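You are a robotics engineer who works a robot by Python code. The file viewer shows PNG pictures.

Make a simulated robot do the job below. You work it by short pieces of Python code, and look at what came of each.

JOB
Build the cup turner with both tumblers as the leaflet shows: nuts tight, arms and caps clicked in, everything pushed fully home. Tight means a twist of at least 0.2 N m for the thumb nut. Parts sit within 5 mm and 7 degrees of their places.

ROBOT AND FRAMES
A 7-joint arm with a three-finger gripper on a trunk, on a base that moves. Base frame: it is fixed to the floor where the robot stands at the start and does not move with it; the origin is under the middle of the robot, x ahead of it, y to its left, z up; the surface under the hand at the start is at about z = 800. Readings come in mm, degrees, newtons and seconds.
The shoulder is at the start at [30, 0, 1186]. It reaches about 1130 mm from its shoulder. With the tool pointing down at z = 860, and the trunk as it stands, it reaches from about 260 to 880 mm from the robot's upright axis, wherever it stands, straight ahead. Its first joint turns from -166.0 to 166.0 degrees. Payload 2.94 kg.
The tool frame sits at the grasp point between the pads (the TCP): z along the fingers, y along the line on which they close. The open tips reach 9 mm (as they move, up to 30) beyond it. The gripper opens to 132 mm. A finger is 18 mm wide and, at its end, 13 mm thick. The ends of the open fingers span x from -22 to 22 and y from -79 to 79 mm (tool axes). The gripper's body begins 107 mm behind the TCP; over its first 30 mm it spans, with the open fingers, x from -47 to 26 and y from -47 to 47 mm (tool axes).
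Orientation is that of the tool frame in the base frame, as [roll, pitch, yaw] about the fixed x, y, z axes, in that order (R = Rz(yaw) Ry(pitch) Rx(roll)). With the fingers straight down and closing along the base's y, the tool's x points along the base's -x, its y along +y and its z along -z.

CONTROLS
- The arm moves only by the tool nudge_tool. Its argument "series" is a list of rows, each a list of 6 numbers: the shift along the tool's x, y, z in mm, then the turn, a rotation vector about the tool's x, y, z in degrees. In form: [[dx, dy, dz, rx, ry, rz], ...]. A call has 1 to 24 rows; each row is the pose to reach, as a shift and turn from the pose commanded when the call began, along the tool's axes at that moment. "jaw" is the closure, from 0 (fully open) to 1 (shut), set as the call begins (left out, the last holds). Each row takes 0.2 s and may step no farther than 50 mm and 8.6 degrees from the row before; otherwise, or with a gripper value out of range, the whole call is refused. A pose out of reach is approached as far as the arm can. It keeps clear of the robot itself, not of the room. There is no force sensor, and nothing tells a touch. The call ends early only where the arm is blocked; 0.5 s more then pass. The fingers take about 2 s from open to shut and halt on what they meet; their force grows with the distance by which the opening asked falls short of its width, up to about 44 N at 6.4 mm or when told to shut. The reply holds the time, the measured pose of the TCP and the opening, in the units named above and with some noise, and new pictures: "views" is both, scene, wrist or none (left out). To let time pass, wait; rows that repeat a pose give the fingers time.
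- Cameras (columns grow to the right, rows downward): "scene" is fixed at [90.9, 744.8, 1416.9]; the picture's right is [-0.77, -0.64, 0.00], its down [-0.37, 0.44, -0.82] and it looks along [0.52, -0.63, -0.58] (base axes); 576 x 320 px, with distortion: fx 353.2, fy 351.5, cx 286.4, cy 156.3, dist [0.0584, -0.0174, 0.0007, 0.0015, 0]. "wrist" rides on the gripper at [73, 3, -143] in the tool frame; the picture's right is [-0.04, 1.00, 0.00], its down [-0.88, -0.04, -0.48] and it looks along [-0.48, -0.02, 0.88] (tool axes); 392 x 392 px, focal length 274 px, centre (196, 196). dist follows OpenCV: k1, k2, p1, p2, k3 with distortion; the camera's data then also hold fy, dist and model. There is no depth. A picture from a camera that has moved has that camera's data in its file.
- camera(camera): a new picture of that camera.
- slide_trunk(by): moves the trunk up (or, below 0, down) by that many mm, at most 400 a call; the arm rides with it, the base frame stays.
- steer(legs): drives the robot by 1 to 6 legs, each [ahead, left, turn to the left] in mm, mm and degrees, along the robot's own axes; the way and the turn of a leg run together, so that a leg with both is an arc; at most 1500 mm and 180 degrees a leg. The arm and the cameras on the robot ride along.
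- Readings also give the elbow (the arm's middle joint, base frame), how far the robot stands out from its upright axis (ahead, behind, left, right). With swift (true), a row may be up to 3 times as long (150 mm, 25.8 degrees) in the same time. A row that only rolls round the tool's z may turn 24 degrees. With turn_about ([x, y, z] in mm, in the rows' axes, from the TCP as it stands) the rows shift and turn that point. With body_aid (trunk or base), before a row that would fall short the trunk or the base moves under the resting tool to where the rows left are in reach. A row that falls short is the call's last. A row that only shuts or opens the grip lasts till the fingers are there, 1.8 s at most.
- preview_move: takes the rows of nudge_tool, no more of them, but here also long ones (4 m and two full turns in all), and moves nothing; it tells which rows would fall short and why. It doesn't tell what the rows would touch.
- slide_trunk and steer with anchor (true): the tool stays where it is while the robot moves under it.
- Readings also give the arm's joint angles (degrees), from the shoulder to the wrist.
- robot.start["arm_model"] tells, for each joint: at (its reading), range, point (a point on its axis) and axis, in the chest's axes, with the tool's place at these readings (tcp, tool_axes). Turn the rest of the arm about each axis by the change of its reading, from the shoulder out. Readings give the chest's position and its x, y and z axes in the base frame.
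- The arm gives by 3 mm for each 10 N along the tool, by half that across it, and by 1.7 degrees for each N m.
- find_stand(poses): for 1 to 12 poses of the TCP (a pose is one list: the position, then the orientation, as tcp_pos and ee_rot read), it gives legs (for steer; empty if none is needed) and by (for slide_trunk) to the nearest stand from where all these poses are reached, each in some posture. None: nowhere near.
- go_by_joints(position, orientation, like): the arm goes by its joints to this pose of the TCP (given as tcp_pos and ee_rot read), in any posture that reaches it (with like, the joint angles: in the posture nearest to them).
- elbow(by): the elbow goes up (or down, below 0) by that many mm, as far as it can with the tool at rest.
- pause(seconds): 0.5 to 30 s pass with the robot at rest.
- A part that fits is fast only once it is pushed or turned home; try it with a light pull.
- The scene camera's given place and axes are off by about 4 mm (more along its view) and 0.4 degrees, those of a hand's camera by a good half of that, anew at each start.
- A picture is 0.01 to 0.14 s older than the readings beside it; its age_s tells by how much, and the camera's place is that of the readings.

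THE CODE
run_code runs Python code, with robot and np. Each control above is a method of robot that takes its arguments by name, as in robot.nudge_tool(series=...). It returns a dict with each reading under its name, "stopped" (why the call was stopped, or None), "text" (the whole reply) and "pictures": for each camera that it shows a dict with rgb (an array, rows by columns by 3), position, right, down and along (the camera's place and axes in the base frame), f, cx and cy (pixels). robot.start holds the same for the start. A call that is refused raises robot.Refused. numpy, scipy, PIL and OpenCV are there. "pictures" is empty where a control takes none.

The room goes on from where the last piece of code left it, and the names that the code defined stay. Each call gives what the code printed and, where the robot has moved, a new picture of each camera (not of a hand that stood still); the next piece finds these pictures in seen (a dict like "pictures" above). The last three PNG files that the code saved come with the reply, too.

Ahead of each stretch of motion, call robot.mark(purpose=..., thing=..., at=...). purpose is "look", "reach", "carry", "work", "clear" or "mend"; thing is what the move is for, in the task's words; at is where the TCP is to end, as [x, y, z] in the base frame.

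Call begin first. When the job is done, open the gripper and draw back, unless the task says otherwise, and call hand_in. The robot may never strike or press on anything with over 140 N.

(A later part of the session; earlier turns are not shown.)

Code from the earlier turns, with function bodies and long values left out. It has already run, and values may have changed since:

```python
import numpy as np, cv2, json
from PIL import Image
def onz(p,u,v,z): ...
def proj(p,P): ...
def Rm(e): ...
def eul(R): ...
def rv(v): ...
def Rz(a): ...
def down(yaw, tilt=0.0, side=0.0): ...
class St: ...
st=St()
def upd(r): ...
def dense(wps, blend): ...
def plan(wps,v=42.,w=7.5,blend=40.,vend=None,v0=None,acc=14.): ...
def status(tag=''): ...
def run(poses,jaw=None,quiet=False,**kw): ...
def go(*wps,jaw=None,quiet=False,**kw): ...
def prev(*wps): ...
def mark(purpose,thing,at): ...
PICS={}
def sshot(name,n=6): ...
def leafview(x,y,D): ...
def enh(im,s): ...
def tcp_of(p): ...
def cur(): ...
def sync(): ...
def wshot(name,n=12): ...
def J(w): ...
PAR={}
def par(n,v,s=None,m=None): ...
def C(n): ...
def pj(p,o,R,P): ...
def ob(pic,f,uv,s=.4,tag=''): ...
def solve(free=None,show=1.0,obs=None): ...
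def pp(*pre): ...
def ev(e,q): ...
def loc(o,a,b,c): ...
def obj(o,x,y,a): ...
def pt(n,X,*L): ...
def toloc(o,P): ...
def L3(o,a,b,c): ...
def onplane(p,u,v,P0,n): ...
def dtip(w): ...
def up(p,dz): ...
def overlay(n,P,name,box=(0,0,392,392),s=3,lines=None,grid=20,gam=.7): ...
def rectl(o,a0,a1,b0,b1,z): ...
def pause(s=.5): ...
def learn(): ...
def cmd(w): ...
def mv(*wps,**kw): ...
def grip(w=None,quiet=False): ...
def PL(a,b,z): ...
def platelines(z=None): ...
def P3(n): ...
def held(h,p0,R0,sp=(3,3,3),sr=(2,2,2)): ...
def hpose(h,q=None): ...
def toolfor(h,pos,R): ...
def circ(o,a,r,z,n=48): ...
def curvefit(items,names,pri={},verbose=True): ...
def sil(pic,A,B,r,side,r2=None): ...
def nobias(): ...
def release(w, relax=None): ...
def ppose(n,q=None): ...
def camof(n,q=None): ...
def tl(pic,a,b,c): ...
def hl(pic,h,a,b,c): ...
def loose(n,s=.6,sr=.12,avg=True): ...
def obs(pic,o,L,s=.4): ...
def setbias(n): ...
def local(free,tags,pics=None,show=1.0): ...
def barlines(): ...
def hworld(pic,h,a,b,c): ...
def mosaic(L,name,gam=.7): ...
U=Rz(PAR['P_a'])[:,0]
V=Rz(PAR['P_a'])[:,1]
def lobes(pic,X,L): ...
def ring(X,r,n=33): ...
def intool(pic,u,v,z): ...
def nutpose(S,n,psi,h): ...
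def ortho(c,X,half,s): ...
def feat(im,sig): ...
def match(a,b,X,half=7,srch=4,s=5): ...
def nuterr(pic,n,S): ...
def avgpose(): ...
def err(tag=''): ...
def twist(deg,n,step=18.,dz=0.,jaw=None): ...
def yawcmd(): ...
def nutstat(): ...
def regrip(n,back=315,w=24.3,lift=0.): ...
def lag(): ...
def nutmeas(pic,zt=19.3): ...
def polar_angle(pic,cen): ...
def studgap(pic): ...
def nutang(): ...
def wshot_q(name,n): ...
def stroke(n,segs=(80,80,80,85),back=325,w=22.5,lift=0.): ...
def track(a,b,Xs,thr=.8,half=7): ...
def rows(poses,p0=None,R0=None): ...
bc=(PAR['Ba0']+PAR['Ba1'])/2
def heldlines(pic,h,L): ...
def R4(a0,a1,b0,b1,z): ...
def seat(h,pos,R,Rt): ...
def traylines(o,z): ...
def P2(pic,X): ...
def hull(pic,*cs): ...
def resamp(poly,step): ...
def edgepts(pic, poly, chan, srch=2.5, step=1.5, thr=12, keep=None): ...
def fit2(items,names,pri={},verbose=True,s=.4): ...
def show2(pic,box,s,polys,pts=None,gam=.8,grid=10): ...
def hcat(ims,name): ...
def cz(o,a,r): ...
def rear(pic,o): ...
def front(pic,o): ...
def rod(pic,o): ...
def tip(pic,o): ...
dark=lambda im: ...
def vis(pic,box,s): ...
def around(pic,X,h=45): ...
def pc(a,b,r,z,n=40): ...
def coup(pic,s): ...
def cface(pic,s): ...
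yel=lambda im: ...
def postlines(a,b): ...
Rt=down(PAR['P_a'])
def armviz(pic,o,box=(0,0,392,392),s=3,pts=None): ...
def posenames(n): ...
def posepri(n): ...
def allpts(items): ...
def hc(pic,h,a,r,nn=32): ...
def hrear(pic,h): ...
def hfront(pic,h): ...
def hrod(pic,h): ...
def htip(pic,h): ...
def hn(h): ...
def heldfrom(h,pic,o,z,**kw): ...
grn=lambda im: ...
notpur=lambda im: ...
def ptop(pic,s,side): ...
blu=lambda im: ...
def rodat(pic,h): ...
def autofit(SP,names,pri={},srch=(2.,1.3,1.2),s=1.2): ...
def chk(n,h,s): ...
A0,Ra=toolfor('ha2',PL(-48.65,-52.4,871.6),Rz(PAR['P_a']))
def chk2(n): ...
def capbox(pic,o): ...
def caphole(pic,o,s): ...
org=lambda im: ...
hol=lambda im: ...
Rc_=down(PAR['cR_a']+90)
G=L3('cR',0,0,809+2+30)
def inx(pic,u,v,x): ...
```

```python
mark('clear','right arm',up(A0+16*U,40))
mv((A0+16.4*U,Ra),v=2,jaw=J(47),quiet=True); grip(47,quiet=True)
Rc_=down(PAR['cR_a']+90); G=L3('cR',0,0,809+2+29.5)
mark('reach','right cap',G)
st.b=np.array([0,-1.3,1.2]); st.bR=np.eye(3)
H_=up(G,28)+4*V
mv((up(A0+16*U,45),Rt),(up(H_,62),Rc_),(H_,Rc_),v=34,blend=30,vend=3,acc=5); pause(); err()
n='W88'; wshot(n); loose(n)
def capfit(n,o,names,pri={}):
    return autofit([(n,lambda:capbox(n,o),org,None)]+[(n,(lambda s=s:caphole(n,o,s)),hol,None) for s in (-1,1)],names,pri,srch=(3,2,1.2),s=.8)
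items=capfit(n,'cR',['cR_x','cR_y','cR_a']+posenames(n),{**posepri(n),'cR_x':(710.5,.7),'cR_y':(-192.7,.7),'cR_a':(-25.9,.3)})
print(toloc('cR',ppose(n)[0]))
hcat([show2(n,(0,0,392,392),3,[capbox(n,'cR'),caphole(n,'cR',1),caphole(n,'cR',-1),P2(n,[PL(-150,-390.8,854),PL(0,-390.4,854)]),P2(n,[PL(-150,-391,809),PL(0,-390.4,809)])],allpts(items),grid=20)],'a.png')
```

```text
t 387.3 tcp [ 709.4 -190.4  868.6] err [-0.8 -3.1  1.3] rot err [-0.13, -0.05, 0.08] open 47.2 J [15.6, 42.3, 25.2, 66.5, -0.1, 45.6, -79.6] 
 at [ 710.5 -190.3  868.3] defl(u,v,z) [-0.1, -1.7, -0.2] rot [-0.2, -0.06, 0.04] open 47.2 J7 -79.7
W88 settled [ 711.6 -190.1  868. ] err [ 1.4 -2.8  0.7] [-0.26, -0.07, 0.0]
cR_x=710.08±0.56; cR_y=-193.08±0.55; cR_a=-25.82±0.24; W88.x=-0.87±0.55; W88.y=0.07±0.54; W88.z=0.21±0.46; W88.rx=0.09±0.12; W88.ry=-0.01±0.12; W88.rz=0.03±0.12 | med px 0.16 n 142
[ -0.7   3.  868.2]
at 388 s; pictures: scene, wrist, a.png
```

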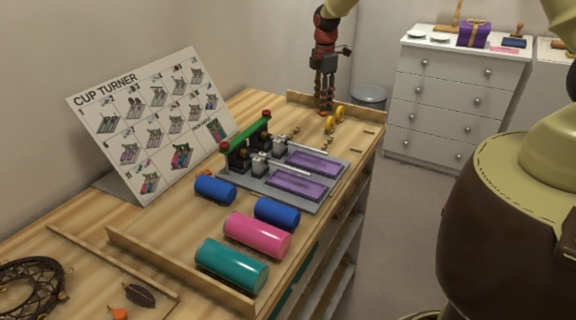

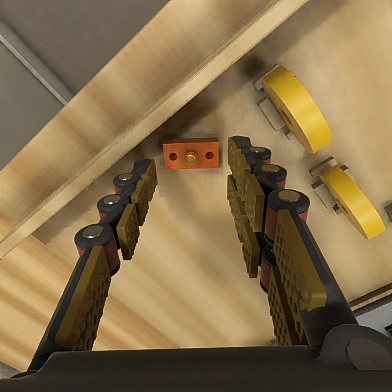

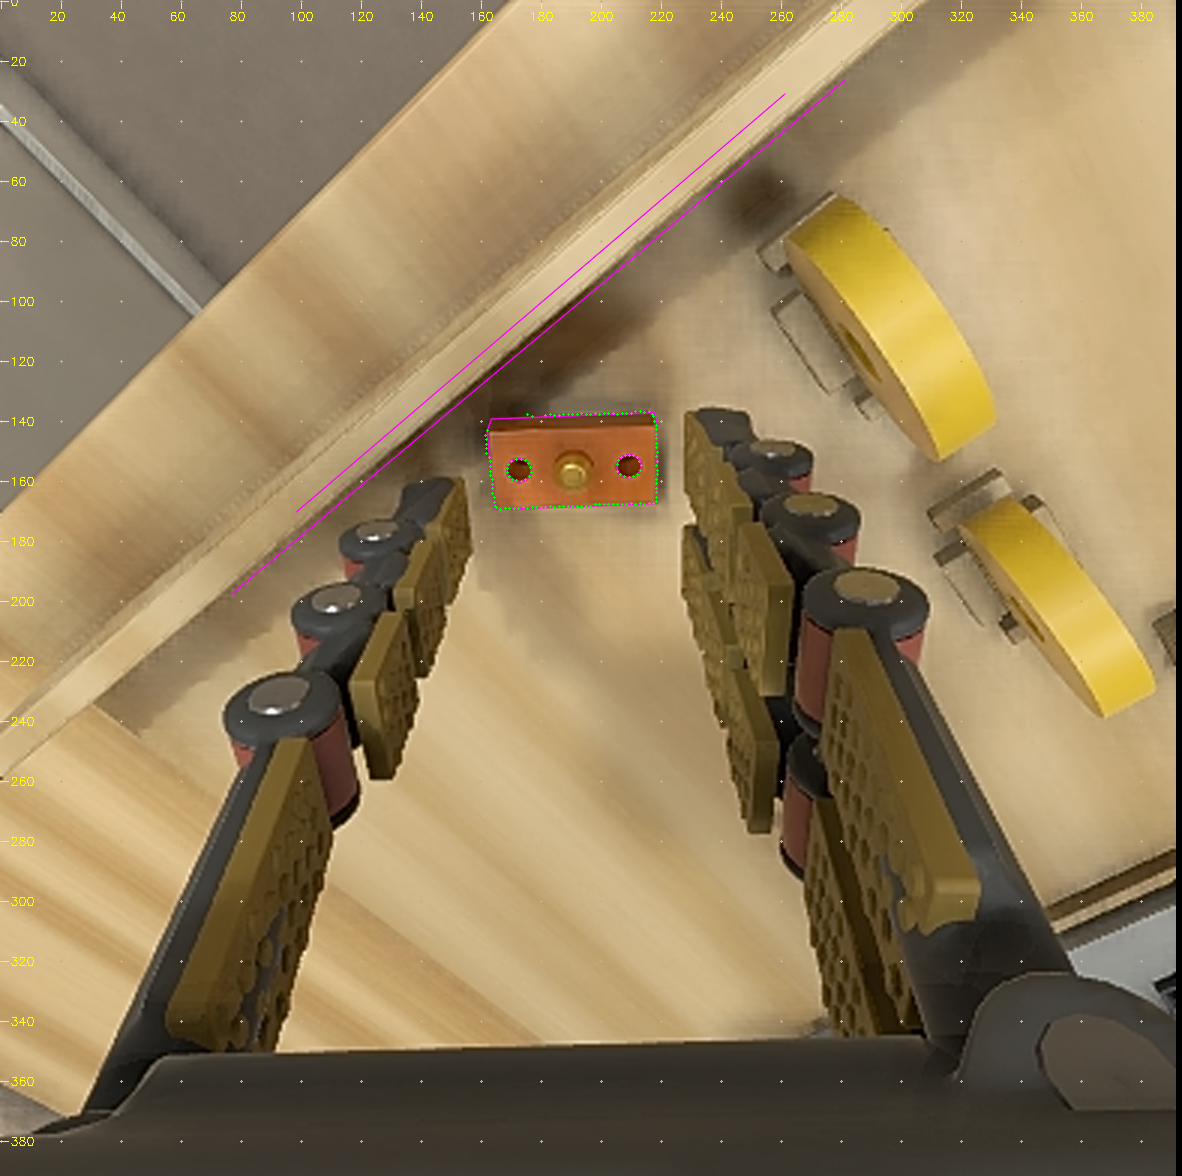

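```python
hcat([show2('W88',(90,70,230,200),7,[],grid=10),show2('W69',(0,130,70,300),5,[],grid=10)],'a.png')
for z in (835,840,845,850,854):
    print(z,[np.round(toloc('P',onz(C(n),u,v,z))[:2],1).tolist() for n,u,v in [('W88',200,96),('W88',100,178.5),('W69',33,277),('W69',1,150)]])
```

```text
835 [[-98.6, -387.5], [-10.9, -387.8], [113.4, -402.6], [-5.6, -404.0]]
840 [[-99.0, -388.1], [-13.8, -388.4], [108.0, -399.2], [-7.7, -400.5]]
845 [[-99.4, -388.7], [-16.8, -389.0], [102.6, -395.8], [-9.8, -397.0]]
850 [[-99.8, -389.3], [-19.7, -389.6], [97.2, -392.3], [-11.9, -393.6]]
854 [[-100.1, -389.9], [-22.0, -390.1], [92.9, -389.6], [-13.6, -390.8]]
at 388 s; pictures: a.png
```

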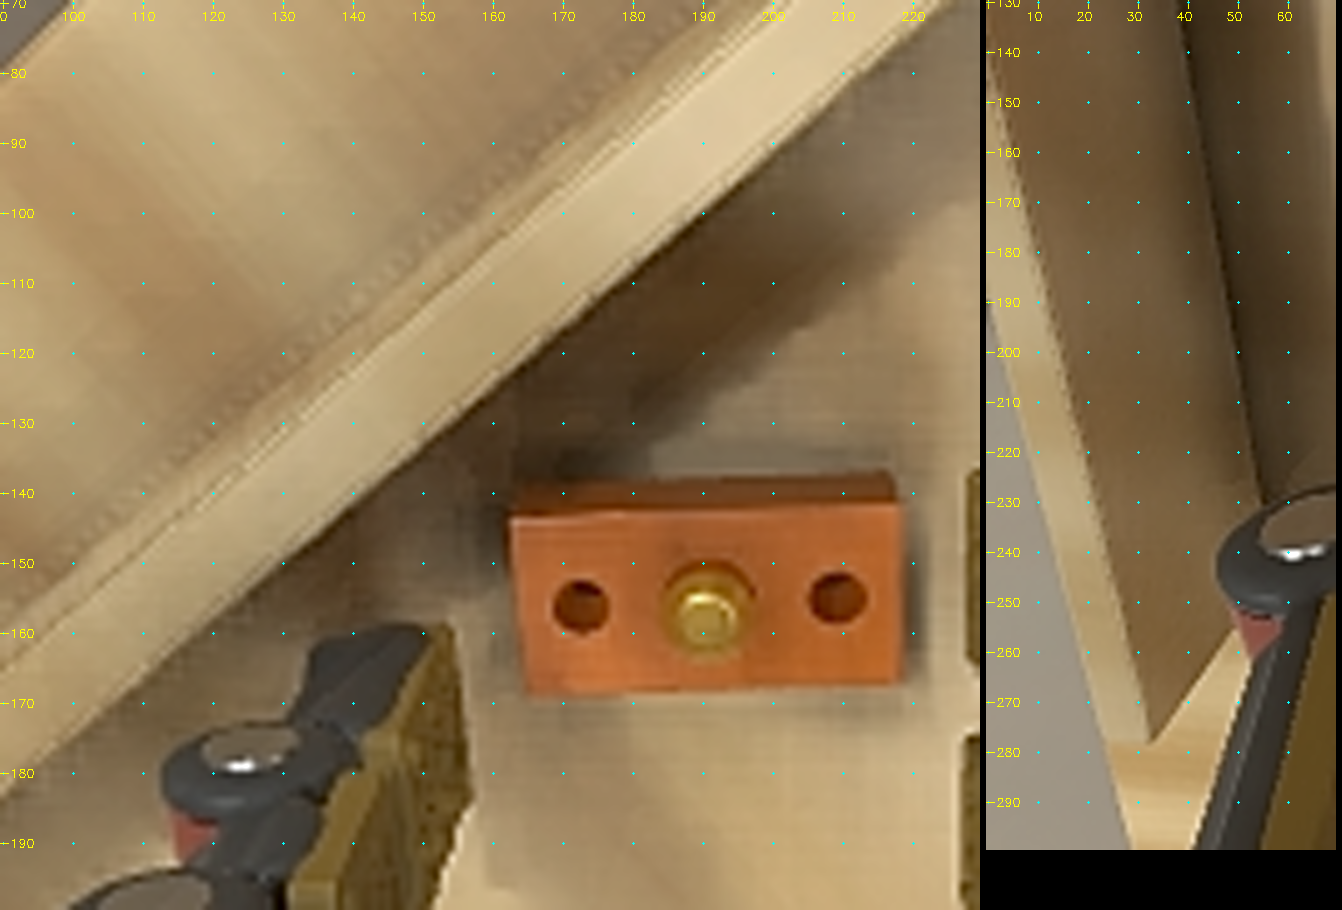

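```python
setbias('W88'); Rc_=down(PAR['cR_a']+90)
G=L3('cR',-1.2,1.3,809+2+29.5)
mv((up(G,14),Rc_),(G,Rc_),v=5,blend=5,vend=2); p_,_=err()
assert np.linalg.norm(p_-G)<2.6
grip(); pause(); err()
n='W89'; wshot(n); loose(n)
obj('cRg',PAR['cR_x'],PAR['cR_y'],PAR['cR_a'])
items=capfit(n,'cRg',['cRg_x','cRg_y','cRg_a'])
heldfrom('hcR',n,'cRg',809.,sp=(1,1,.7),sr=(.5,.5,.5)); print(hpose('hcR'))
hcat([show2(n,(110,110,280,240),7,[capbox(n,'cRg'),caphole(n,'cRg',1),caphole(n,'cRg',-1)],allpts(items),grid=10)],'a.png')
```

```text
bias [ 0.5 -2.8  0.9] [-0.17, -0.07, 0.03]
 t 389.4 tcp [ 708.1 -190.5  840.5] err [-0.9 -1.9  0.9] rot err [-0.3, -0.12, 0.05] open 47.2 J [15.8, 44.4, 25.9, 65.7, -0.1, 43.6, -79.8] 
 at [ 708.5 -190.4  840.9] defl(u,v,z) [-0.9, 1.2, 0.4] rot [-0.13, -0.05, -0.02] open 47.2 J7 -79.8
 t 390.8 tcp [ 708.8 -191.   842.2] err [-0.2 -2.4  2.6] rot err [0.37, -0.11, 0.05] open 39.3 J [16.0, 44.4, 25.8, 65.6, 0.8, 43.9, -80.7] 
 at [ 708.3 -190.9  841.3] defl(u,v,z) [-1.2, 0.7, 0.8] rot [0.46, 0.02, 0.0] open 39.3 J7 -80.7
W89 settled [ 707.6 -190.8  840.4] err [-1.4 -2.2  0.8] [0.31, -0.04, 0.01]
cRg_x=707.69±0.09; cRg_y=-192.13±0.07; cRg_a=-25.22±0.32 | med px 0.2 n 131
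(array([ 1.6, -0.1, 32.3]), array([[-0., -1., -0.],
       [-1.,  0.,  0.],
       [-0.,  0., -1.]]))
at 391 s; pictures: scene, wrist, a.png
```

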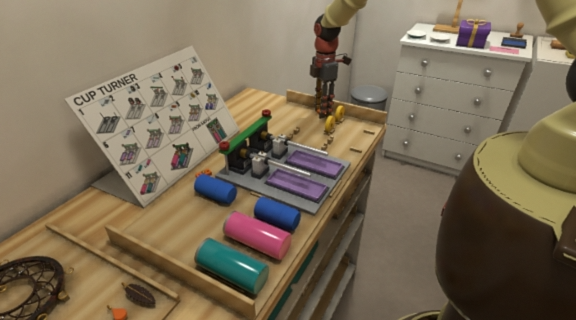

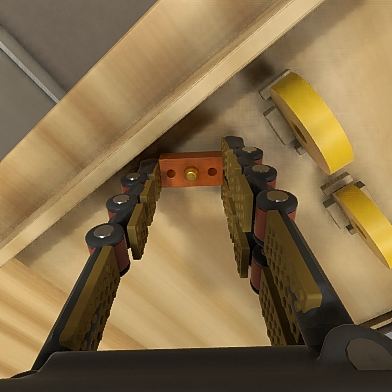

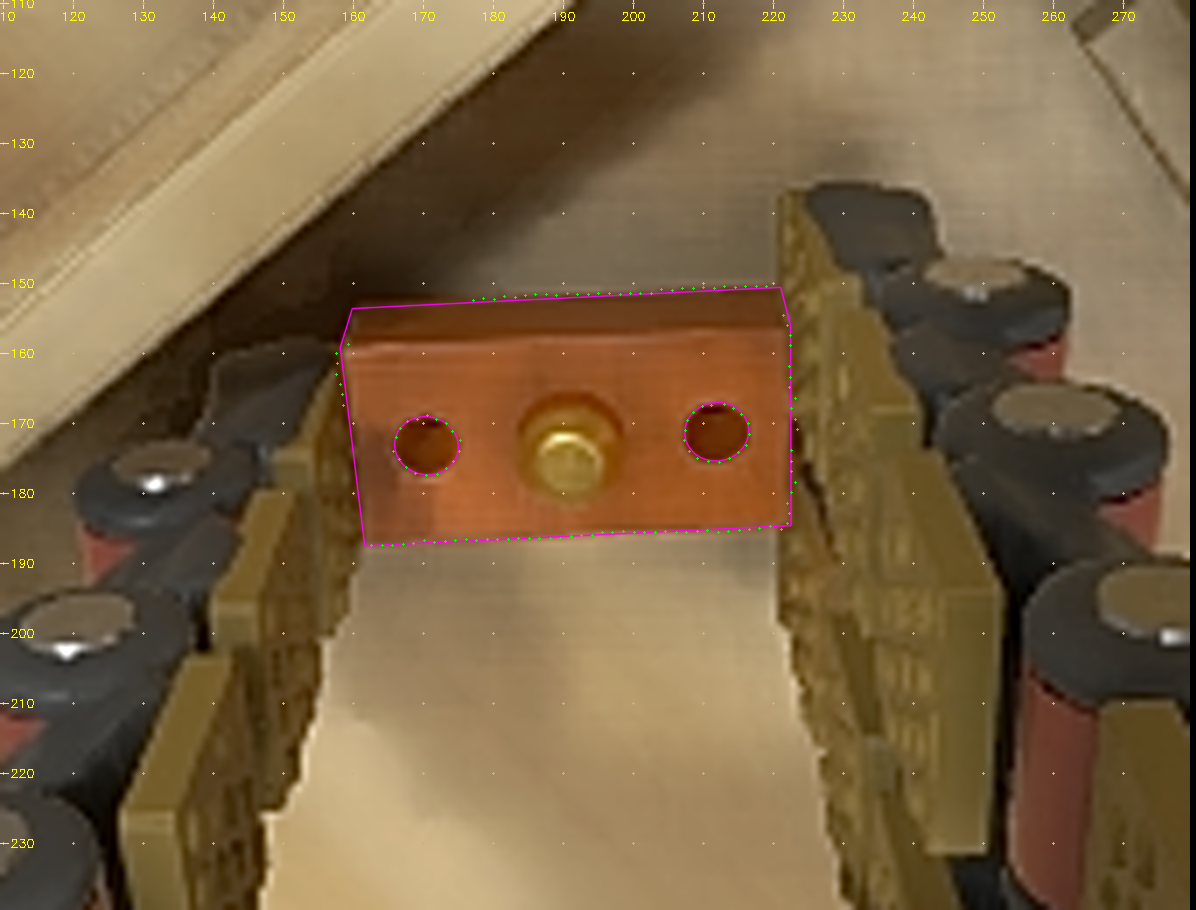

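```python
Rcap=Rz(PAR['P_a']-90)
K0,Rk=toolfor('hcR',PL(PAR['QaR'],PAR['QbR'],877.3),Rcap); print(K0,eul(Rk))
Rk=down(PAR['P_a']-np.degrees(np.arctan2(hpose('hcR')[1][0,0],-hpose('hcR')[1][1,0]))*0)
K0=seat('hcR',PL(PAR['QaR'],PAR['QbR'],877.3),None,Rk)
mark('carry','right cap',K0)
G=st.p+st.b
mv((up(G,25)+2*V,Rc_),(up(G,110)+25*V,Rc_),(up(K0,42),Rk),(up(K0,16),Rk),v=32,blend=30,vend=3,acc=5); pause(); err()
n='W90'; wshot(n); loose(n)
def hbox(pic,h,z0=0,z1='CH'): return hull(pic,*heldlines(pic,h,[R4('-CL','CL','-CW','CW',z0),R4('-CL','CL','-CW','CW',z1)]))
def hhole(pic,h,s): return hull(pic,heldlines(pic,h,[[(s*PAR['Cp']+PAR['Cr']*np.cos(t),PAR['Cr']*np.sin(t),PAR['CH']) for t in np.linspace(0,6.28,24)]])[0])
def pz(s,a,r): return pc(PAR['Ka'+s]+.6+ev(a,PAR),PAR['Kb'+s],ev(r,PAR),PAR['Kz']-.7)
def afront(pic,s): return hull(pic,pz(s,'-Rf0','Rc'),pz(s,'-Rf1','Rc'))
def arear(pic,s): return hull(pic,pz(s,0,'Rc'),pz(s,'-Rl','Rc'))
def arod(pic,s): return hull(pic,pz(s,'-Rl','Rr'),pz(s,'-RL+5','Rr'),pz(s,'-RL','Rr-2'))
hcat([show2(n,(110,60,392,280),5,[hbox(n,'hcR'),hhole(n,'hcR',1),hhole(n,'hcR',-1)]+[f(n,s) for s in 'LR' for f in (afront,arear,arod,coup)]+[ptop(n,s,d) for s in 'LR' for d in (-1,1)],grid=10)],'a.png')
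```

```text
[650.6 105.8 909.6] [ 179.8    0.4 -170.2]
 t 395.8 tcp [650.6 106.5 927.7] err [ 0.3 -2.3  3. ] rot err [0.13, -0.02, 0.16] open 39.3 J [-9.6, 27.0, 29.4, 80.8, 0.3, 42.5, -1.1] 
 at [651.2 106.8 927.4] defl(u,v,z) [0.5, 0.7, 1.8] rot [0.21, 0.03, 0.11] open 39.3 J7 -1.1
W90 settled [651.7 107.  927. ] err [ 1.4 -1.7  2.3] [-0.05, -0.08, 0.12]
at 396 s; pictures: scene, wrist, a.png
```

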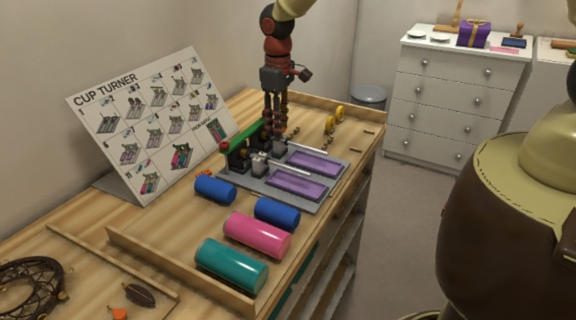

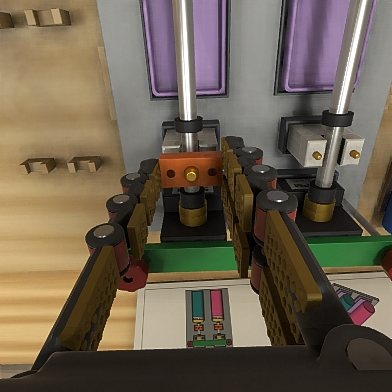

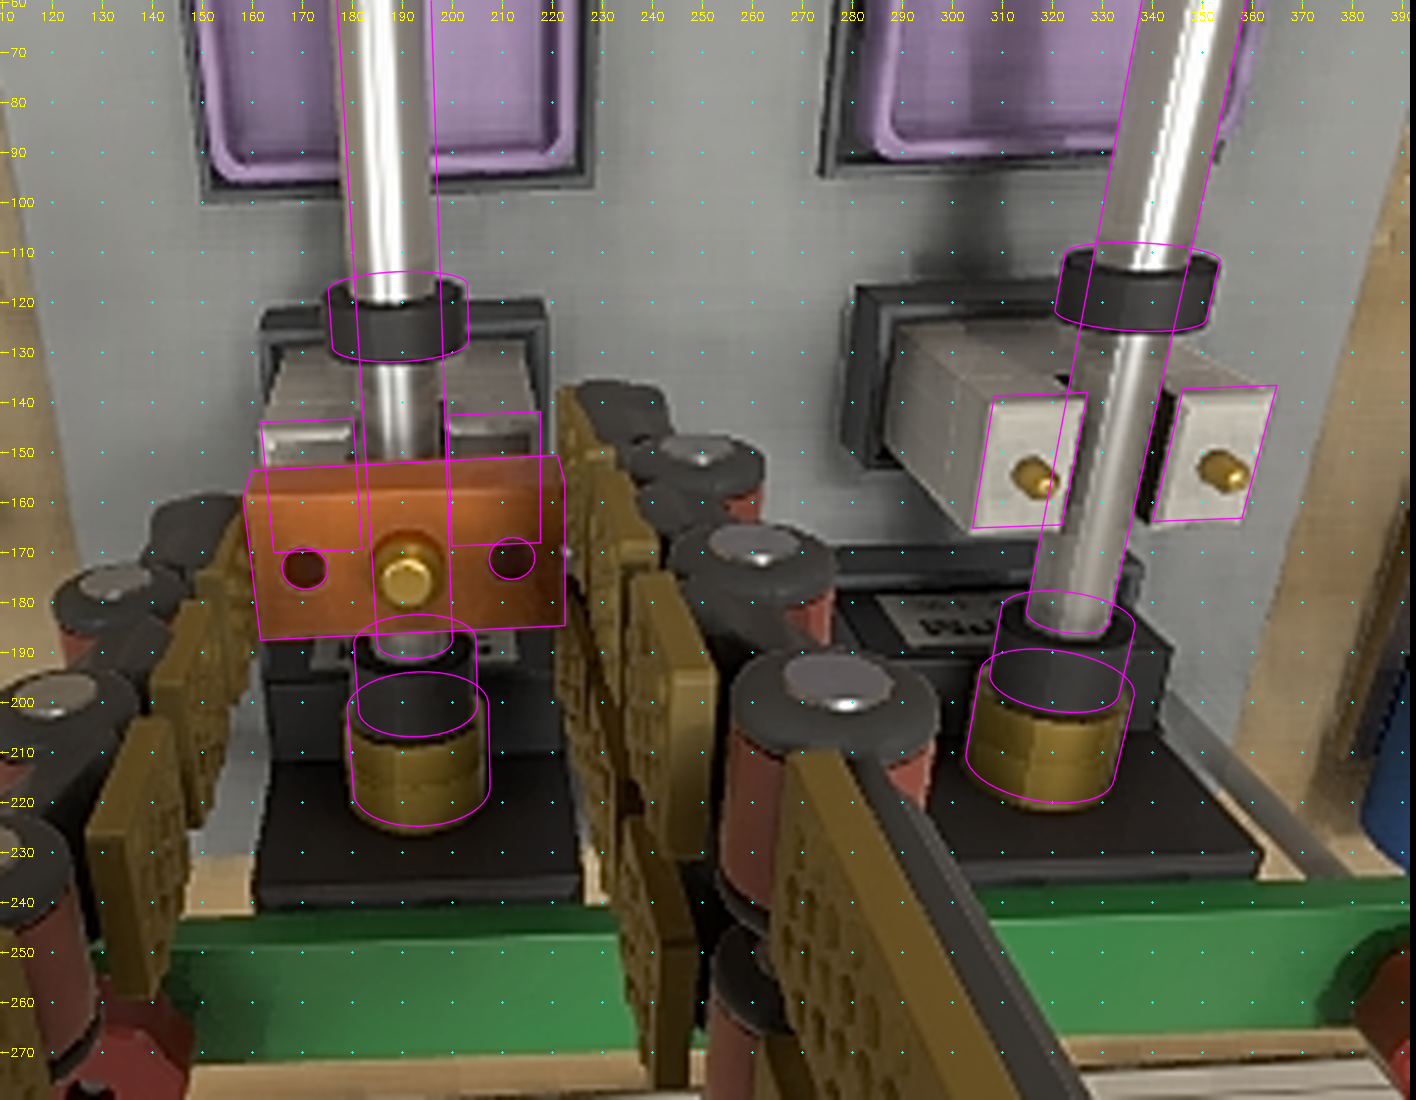

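```python
n='W90'
items=autofit([(n,lambda:coup(n,'R'),yel,lambda u,v:v>208),(n,lambda:coup(n,'L'),yel,lambda u,v:v>204),(n,lambda:ptop(n,'L',1),blu,None),(n,lambda:ptop(n,'L',-1),blu,None),(n,lambda:ptop(n,'R',1),blu,lambda u,v:v<149),(n,lambda:ptop(n,'R',-1),blu,lambda u,v:v<149)],
  posenames(n)+['QaL','QbL','QaR','QbR'],{**posepri(n),'QaL':(bc,.7),'QbL':(51.6,.5),'QaR':(-72.8,.7),'QbR':(-52.6,.5)},srch=(2.5,1.5,1.2))
setbias(n)
print(toloc('P',hworld(n,'hcR',0,0,0)),toloc('P',hworld(n,'hcR',13.3,0,0)),toloc('P',hworld(n,'hcR',-13.3,0,0)))
hcat([show2(n,(150,110,235,230),8,[hbox(n,'hcR')]+[f(n,'R') for f in (afront,coup)]+[ptop(n,'R',d) for d in (-1,1)],allpts(items),grid=10),show2(n,(290,110,375,230),8,[f(n,'L') for f in (afront,coup)]+[ptop(n,'L',d) for d in (-1,1)],allpts(items),grid=10)],'a.png')
```

```text
W90.x=-1.77±0.35; W90.y=0.06±0.24; W90.z=0.01±0.42; W90.rx=0.10±0.11; W90.ry=0.04±0.12; W90.rz=0.06±0.11; QaL=-72.84±0.28; QbL=51.79±0.23; QaR=-72.32±0.32; QbR=-52.32±0.33 | med px 0.2 n 231
bias [-0.3 -1.7  2.3] [0.04, -0.03, 0.18]
[-73.5 -51.3 894.7] [-73.3 -64.6 894.7] [-73.7 -38.  894.7]
at 396 s; pictures: a.png
```

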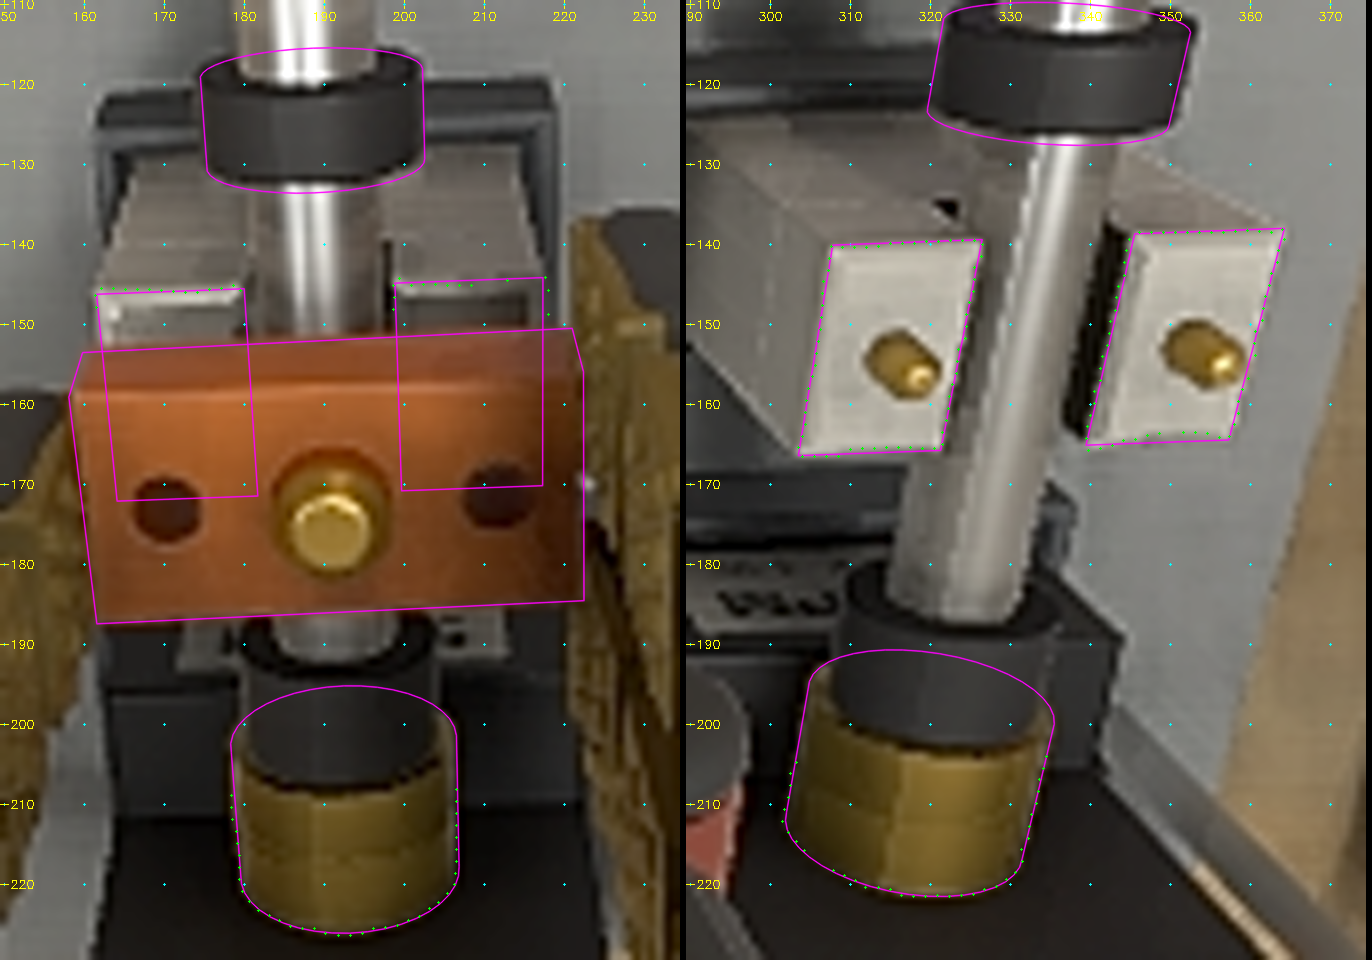

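```python
Rk=down(PAR['P_a']-.4)
K0=seat('hcR',PL(PAR['QaR'],PAR['QbR'],877.3),None,Rk); print(K0)
mv((up(K0,12),Rk),(up(K0,2),Rk),v=3,blend=2,vend=2); pause(); err()
def capchk(n,h,s):
    o={'L':'R','R':'L'}[s]
    wshot(n); loose(n)
    SP=[(n,lambda:coup(n,s),yel,lambda u,v:v>proj(C(n),PL(-31,PAR['Kb'+s],882))[0][1]-3)]
    if s=='R': SP+=[(n,lambda:ptop(n,'L',1),blu,None),(n,lambda:ptop(n,'L',-1),blu,None)]
    SP+=[(n,lambda:coup(n,o),yel,lambda u,v:v>proj(C(n),PL(-31,PAR['Kb'+o],882))[0][1]-3)]
    items=autofit(SP,posenames(n),posepri(n)); print('cap base',toloc('P',hworld(n,h,0,0,0)))
    return show2(n,(145,120,240,250),6,[hbox(n,h)],allpts(items))
i1=capchk('W91','hcR','R'); hcat([i1],'a.png')
```

```text
[651.3 106.4 909.6]
 t 397.8 tcp [650.7 105.4 911.5] err [-0.9 -2.7  2.2] rot err [0.32, 0.12, 0.11] open 39.3 J [-9.4, 28.6, 29.7, 79.9, 0.5, 41.8, -0.9] 
 at [651.  105.4 912.1] defl(u,v,z) [-0.4, -0.9, 0.5] rot [0.22, 0.5, -0.03] open 39.3 J7 -1.0
W91 settled [651.2 105.6 912.8] err [-0.4 -2.5  3.5] [0.27, 0.41, 0.18]
W91.x=0.42±0.22; W91.y=0.53±0.20; W91.z=-0.45±0.30; W91.rx=-0.00±0.11; W91.ry=0.01±0.12; W91.rz=0.01±0.09 | med px 0.19 n 211
cap base [-72.3 -52.5 880. ]
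at 398 s; pictures: scene, wrist, a.png
```

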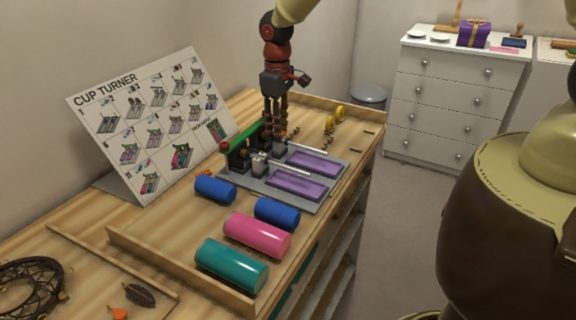

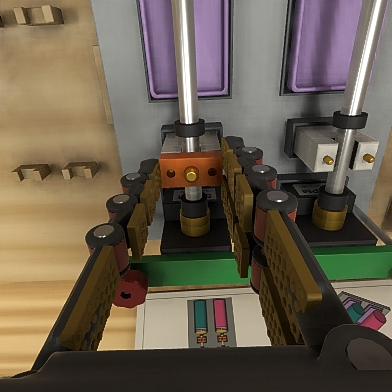

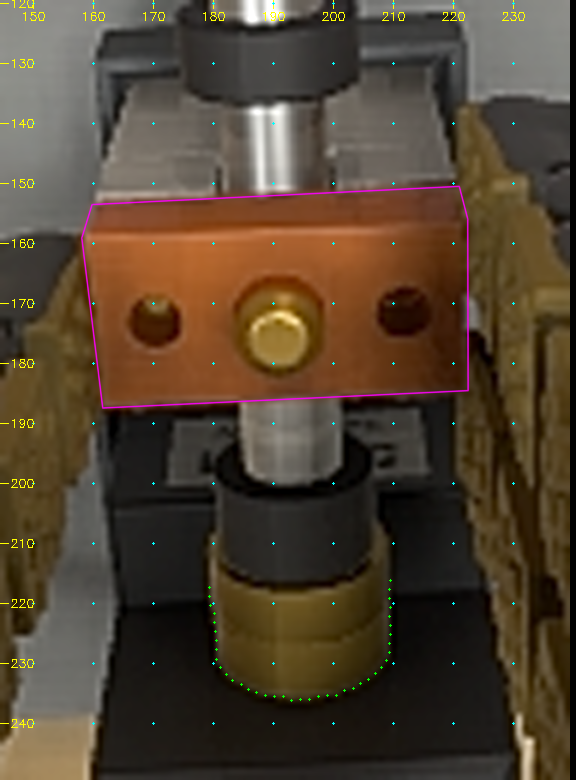

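```python
mark('work','right cap onto its pins',K0)
mv((up(K0,-8),Rk),v=2.5,vend=2); pause(); err()
i2=capchk('W92','hcR','R'); hcat([i1,i2],'a.png')
```

```text
t 399.4 tcp [652.1 106.9 911.9] err [ 0.5 -1.2 12.6] rot err [0.24, 0.61, 0.21] open 39.3 J [-9.5, 30.3, 27.7, 80.1, 0.3, 42.3, -0.7] 
 at [652.6 106.6 911.6] defl(u,v,z) [1.4, -0.1, 10.0] rot [0.14, 0.68, 0.03] open 39.3 J7 -0.8
W92 settled [652.9 106.3 911.2] err [ 1.3 -1.8 11.9] [0.13, 0.68, 0.2]
W92.x=-0.52±0.21; W92.y=0.18±0.19; W92.z=0.62±0.30; W92.rx=0.05±0.11; W92.ry=-0.05±0.11; W92.rz=0.02±0.09 | med px 0.2 n 207
cap base [-71.6 -52.3 879.6]
at 400 s; pictures: scene, wrist, a.png
```

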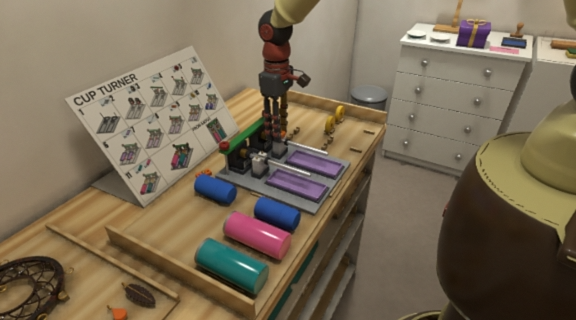

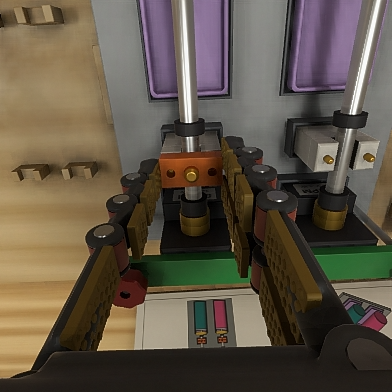

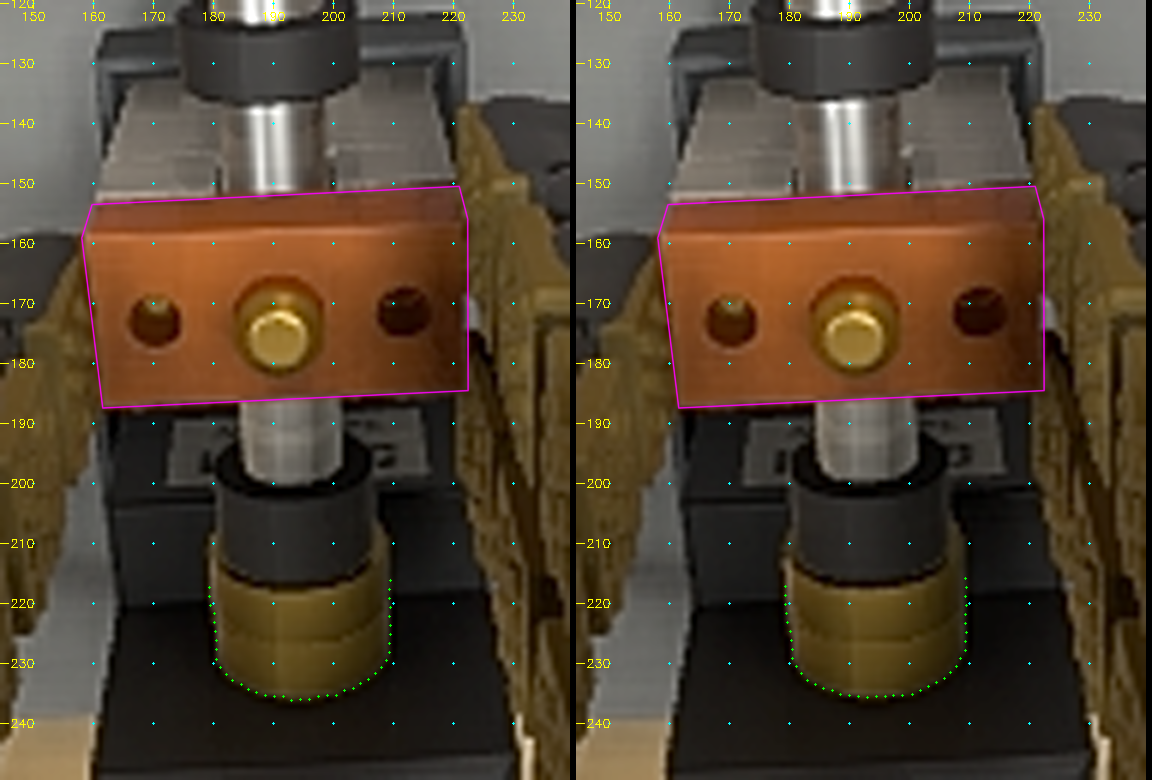

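```python
n='W92'; wshot('W92b',n=24)
def pins(pic,s,z,r=1.2): return [P2(pic,ring(PL(PAR['Qa'+s]+.5,PAR['Qb'+s]+d*13.3,z),r)) for d in (-1,1)]
a=show2('W92b',(150,138,232,195),16,[],gam=.55,grid=5)
b=show2('W92',(150,138,232,195),16,pins(n,'R',885.2)+[ptop(n,'R',d) for d in (-1,1)],gam=.55,grid=5)
Image.fromarray(np.vstack([a[:760],b[:760]])).save('a.png')
```

```text
W92b settled [652.9 106.3 911.2] err [ 1.3 -1.8 11.9] [0.13, 0.68, 0.2]
at 400 s; pictures: a.png
```

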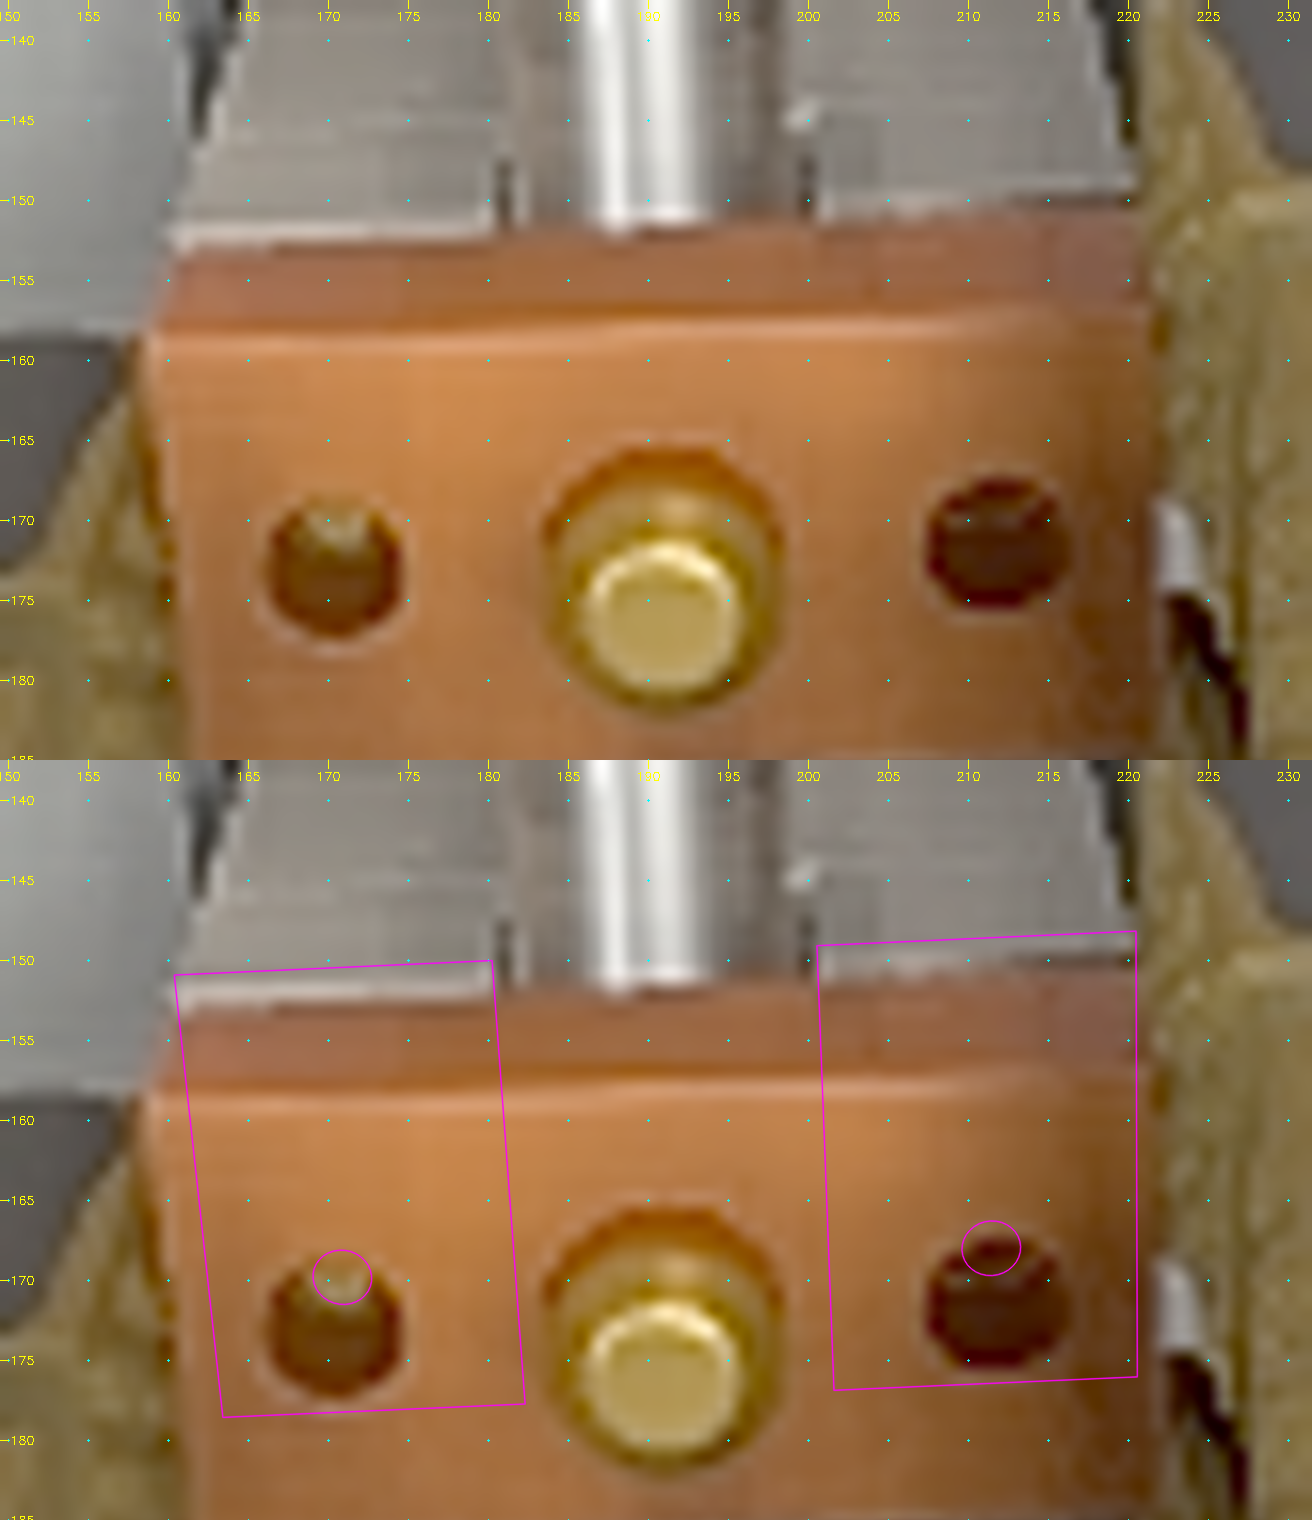

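```python
mv((up(K0,-13)-.7*U,Rk),v=2,vend=2); pause(); err()
i3=capchk('W93','hcR','R'); hcat([i2,i3],'a.png')
```

```text
t 400.7 tcp [653.5 106.9 912.4] err [ 2.6 -1.1 18.1] rot err [0.19, 0.3, 0.11] open 39.3 J [-9.4, 30.7, 27.6, 79.8, 0.4, 42.3, -0.8] 
 at [653.3 107.1 912.8] defl(u,v,z) [2.8, 0.3, 16.2] rot [0.18, 0.39, 0.03] open 39.3 J7 -0.8
W93 settled [652.7 107.2 913.2] err [ 1.8 -0.8 18.9] [0.26, 0.41, 0.2]
W93.x=0.27±0.21; W93.y=-0.64±0.20; W93.z=-1.36±0.34; W93.rx=-0.08±0.11; W93.ry=-0.06±0.11; W93.rz=0.01±0.09 | med px 0.18 n 211
cap base [-70.8 -52.4 879.5]
at 401 s; pictures: scene, wrist, a.png
```

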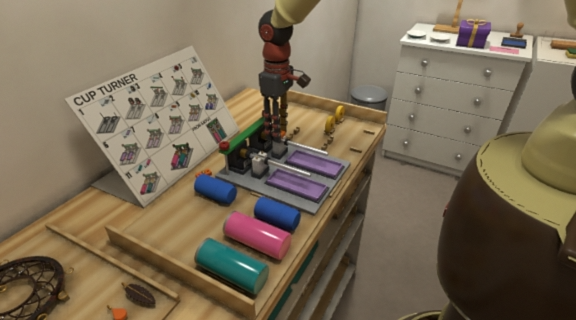

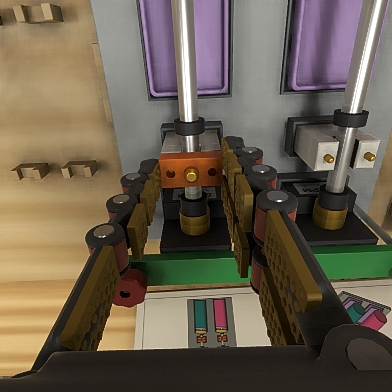

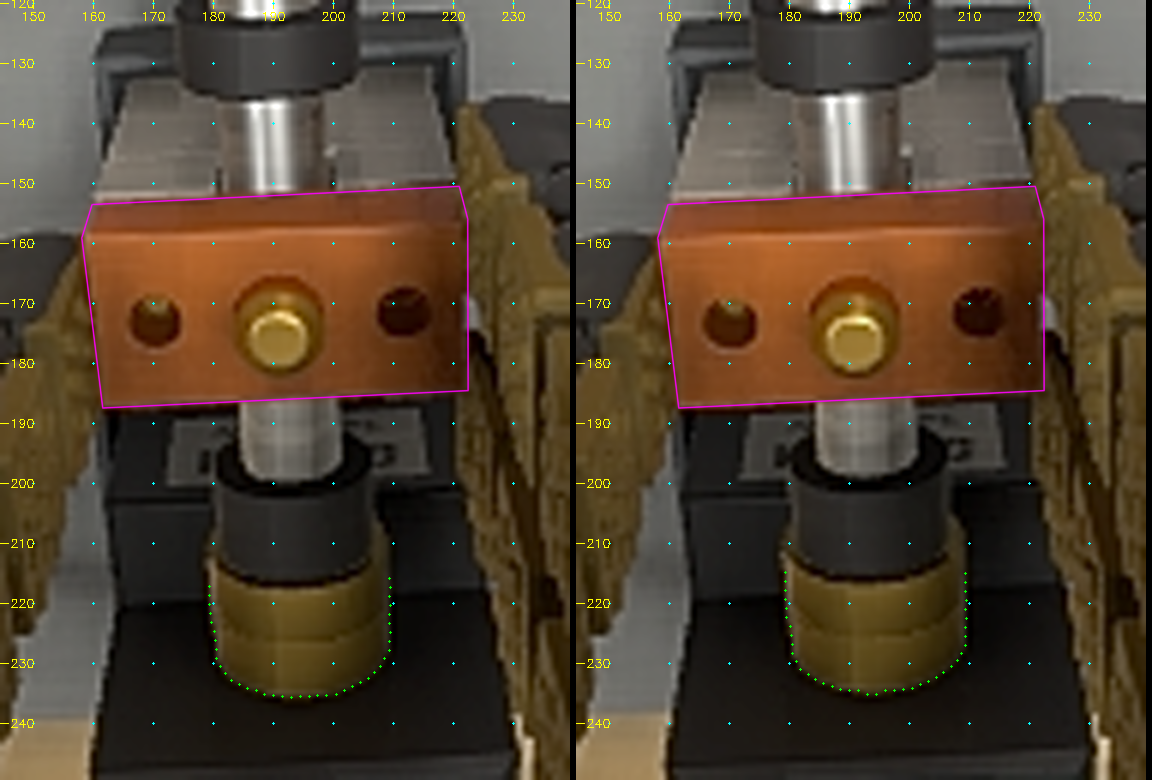

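```python
mv((up(K0,1),Rk),(up(K0,5),Rk),v=4,blend=0.5,vend=1.5); pause(); err()
i4=capchk('W94','hcR','R'); hcat([i1,i3,i4],'a.png')
```

```text
t 402.7 tcp [652.5 105.5 913.8] err [ 0.9 -2.6  1.5] rot err [0.04, -0.03, 0.21] open 39.3 J [-9.6, 29.1, 28.1, 81.2, 0.1, 41.2, -0.4] 
 at [651.1 106.9 911.9] defl(u,v,z) [-0.1, 0.5, -2.7] rot [0.12, -0.06, 0.06] open 39.3 J7 -0.5
W94 settled [650.9 107.5 911.8] err [-0.7 -0.5 -0.5] [0.17, -0.07, 0.26]
W94.x=0.63±0.22; W94.y=-0.42±0.19; W94.z=0.66±0.31; W94.rx=0.01±0.11; W94.ry=-0.05±0.12; W94.rz=-0.05±0.09 | med px 0.2 n 211
cap base [-71.9 -51.6 880.1]
at 403 s; pictures: scene, wrist, a.png
```

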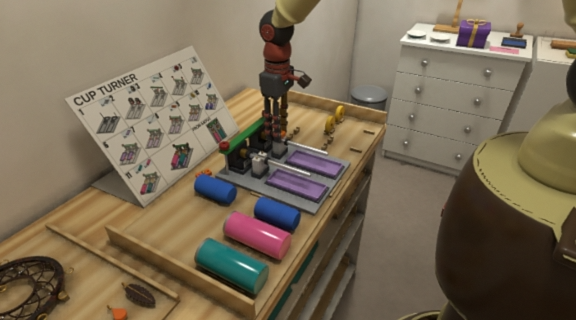

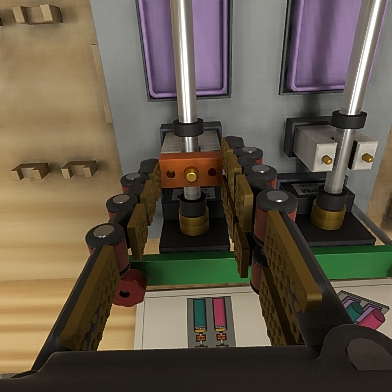

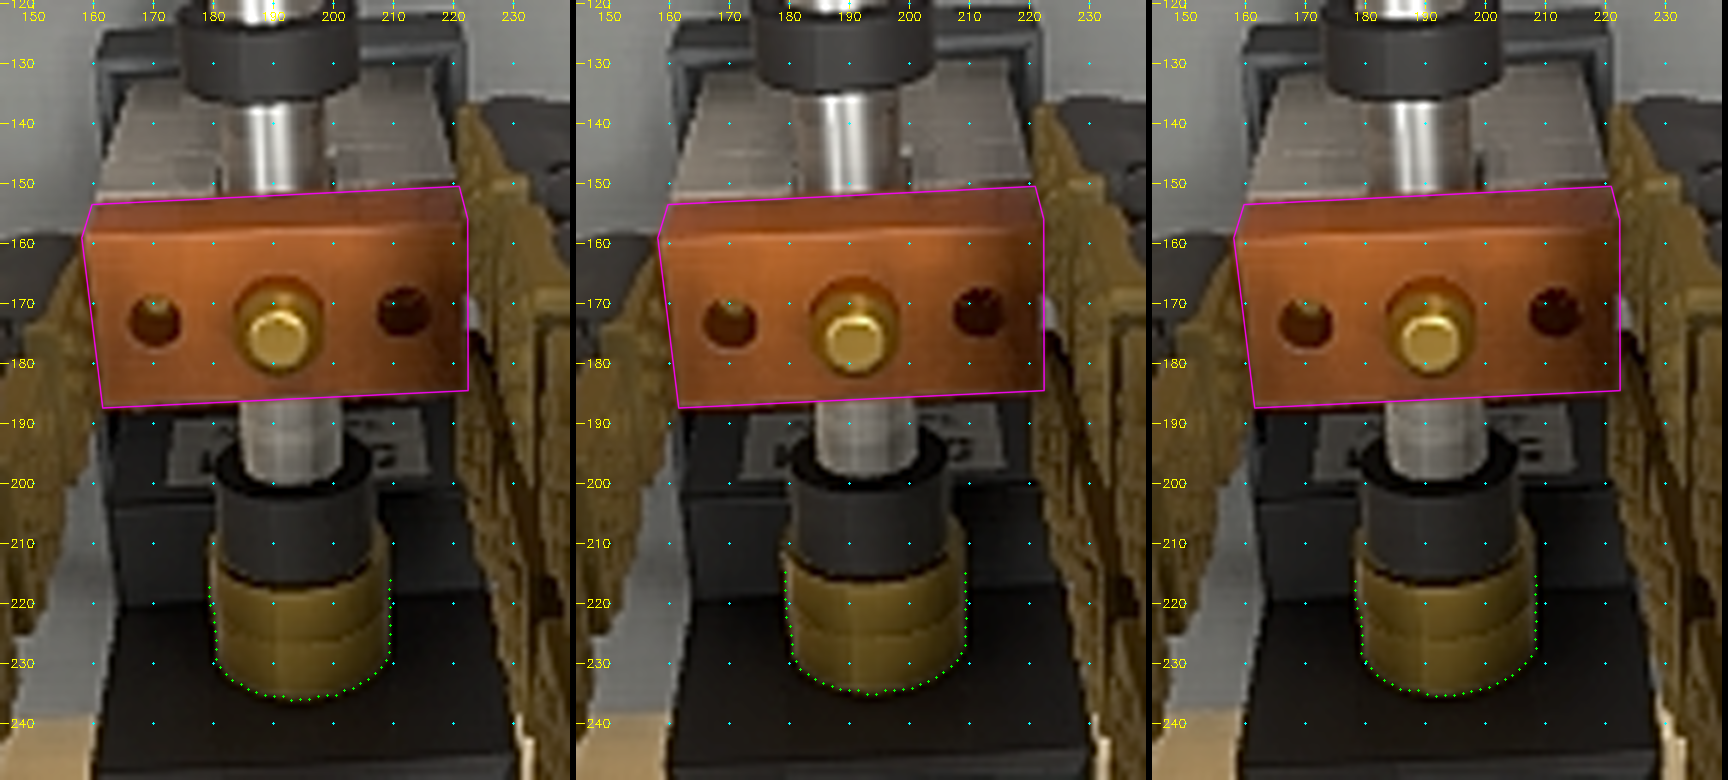

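```python
mv((up(K0,6.6),Rk),v=1.5); pause(); err()
i5=capchk('W95','hcR','R'); hcat([i3,i4,i5],'a.png')
```

```text
t 403.7 tcp [651.4 106.3 912.2] err [-0.2 -1.8 -1.7] rot err [0.14, -0.02, 0.21] open 39.3 J [-9.6, 28.9, 28.2, 81.4, 0.2, 41.0, -0.6] 
 at [651.6 106.3 913. ] defl(u,v,z) [0.3, -0.2, -3.2] rot [0.25, -0.21, -0.02] open 39.3 J7 -0.7
W95 settled [652.1 106.5 913.7] err [ 0.5 -1.6 -0.2] [0.3, -0.29, 0.2]
W95.x=-0.93±0.22; W95.y=0.41±0.20; W95.z=-0.89±0.30; W95.rx=-0.02±0.11; W95.ry=0.05±0.11; W95.rz=-0.01±0.09 | med px 0.2 n 211
cap base [-72.1 -51.7 880.5]
at 404 s; pictures: scene, wrist, a.png
```

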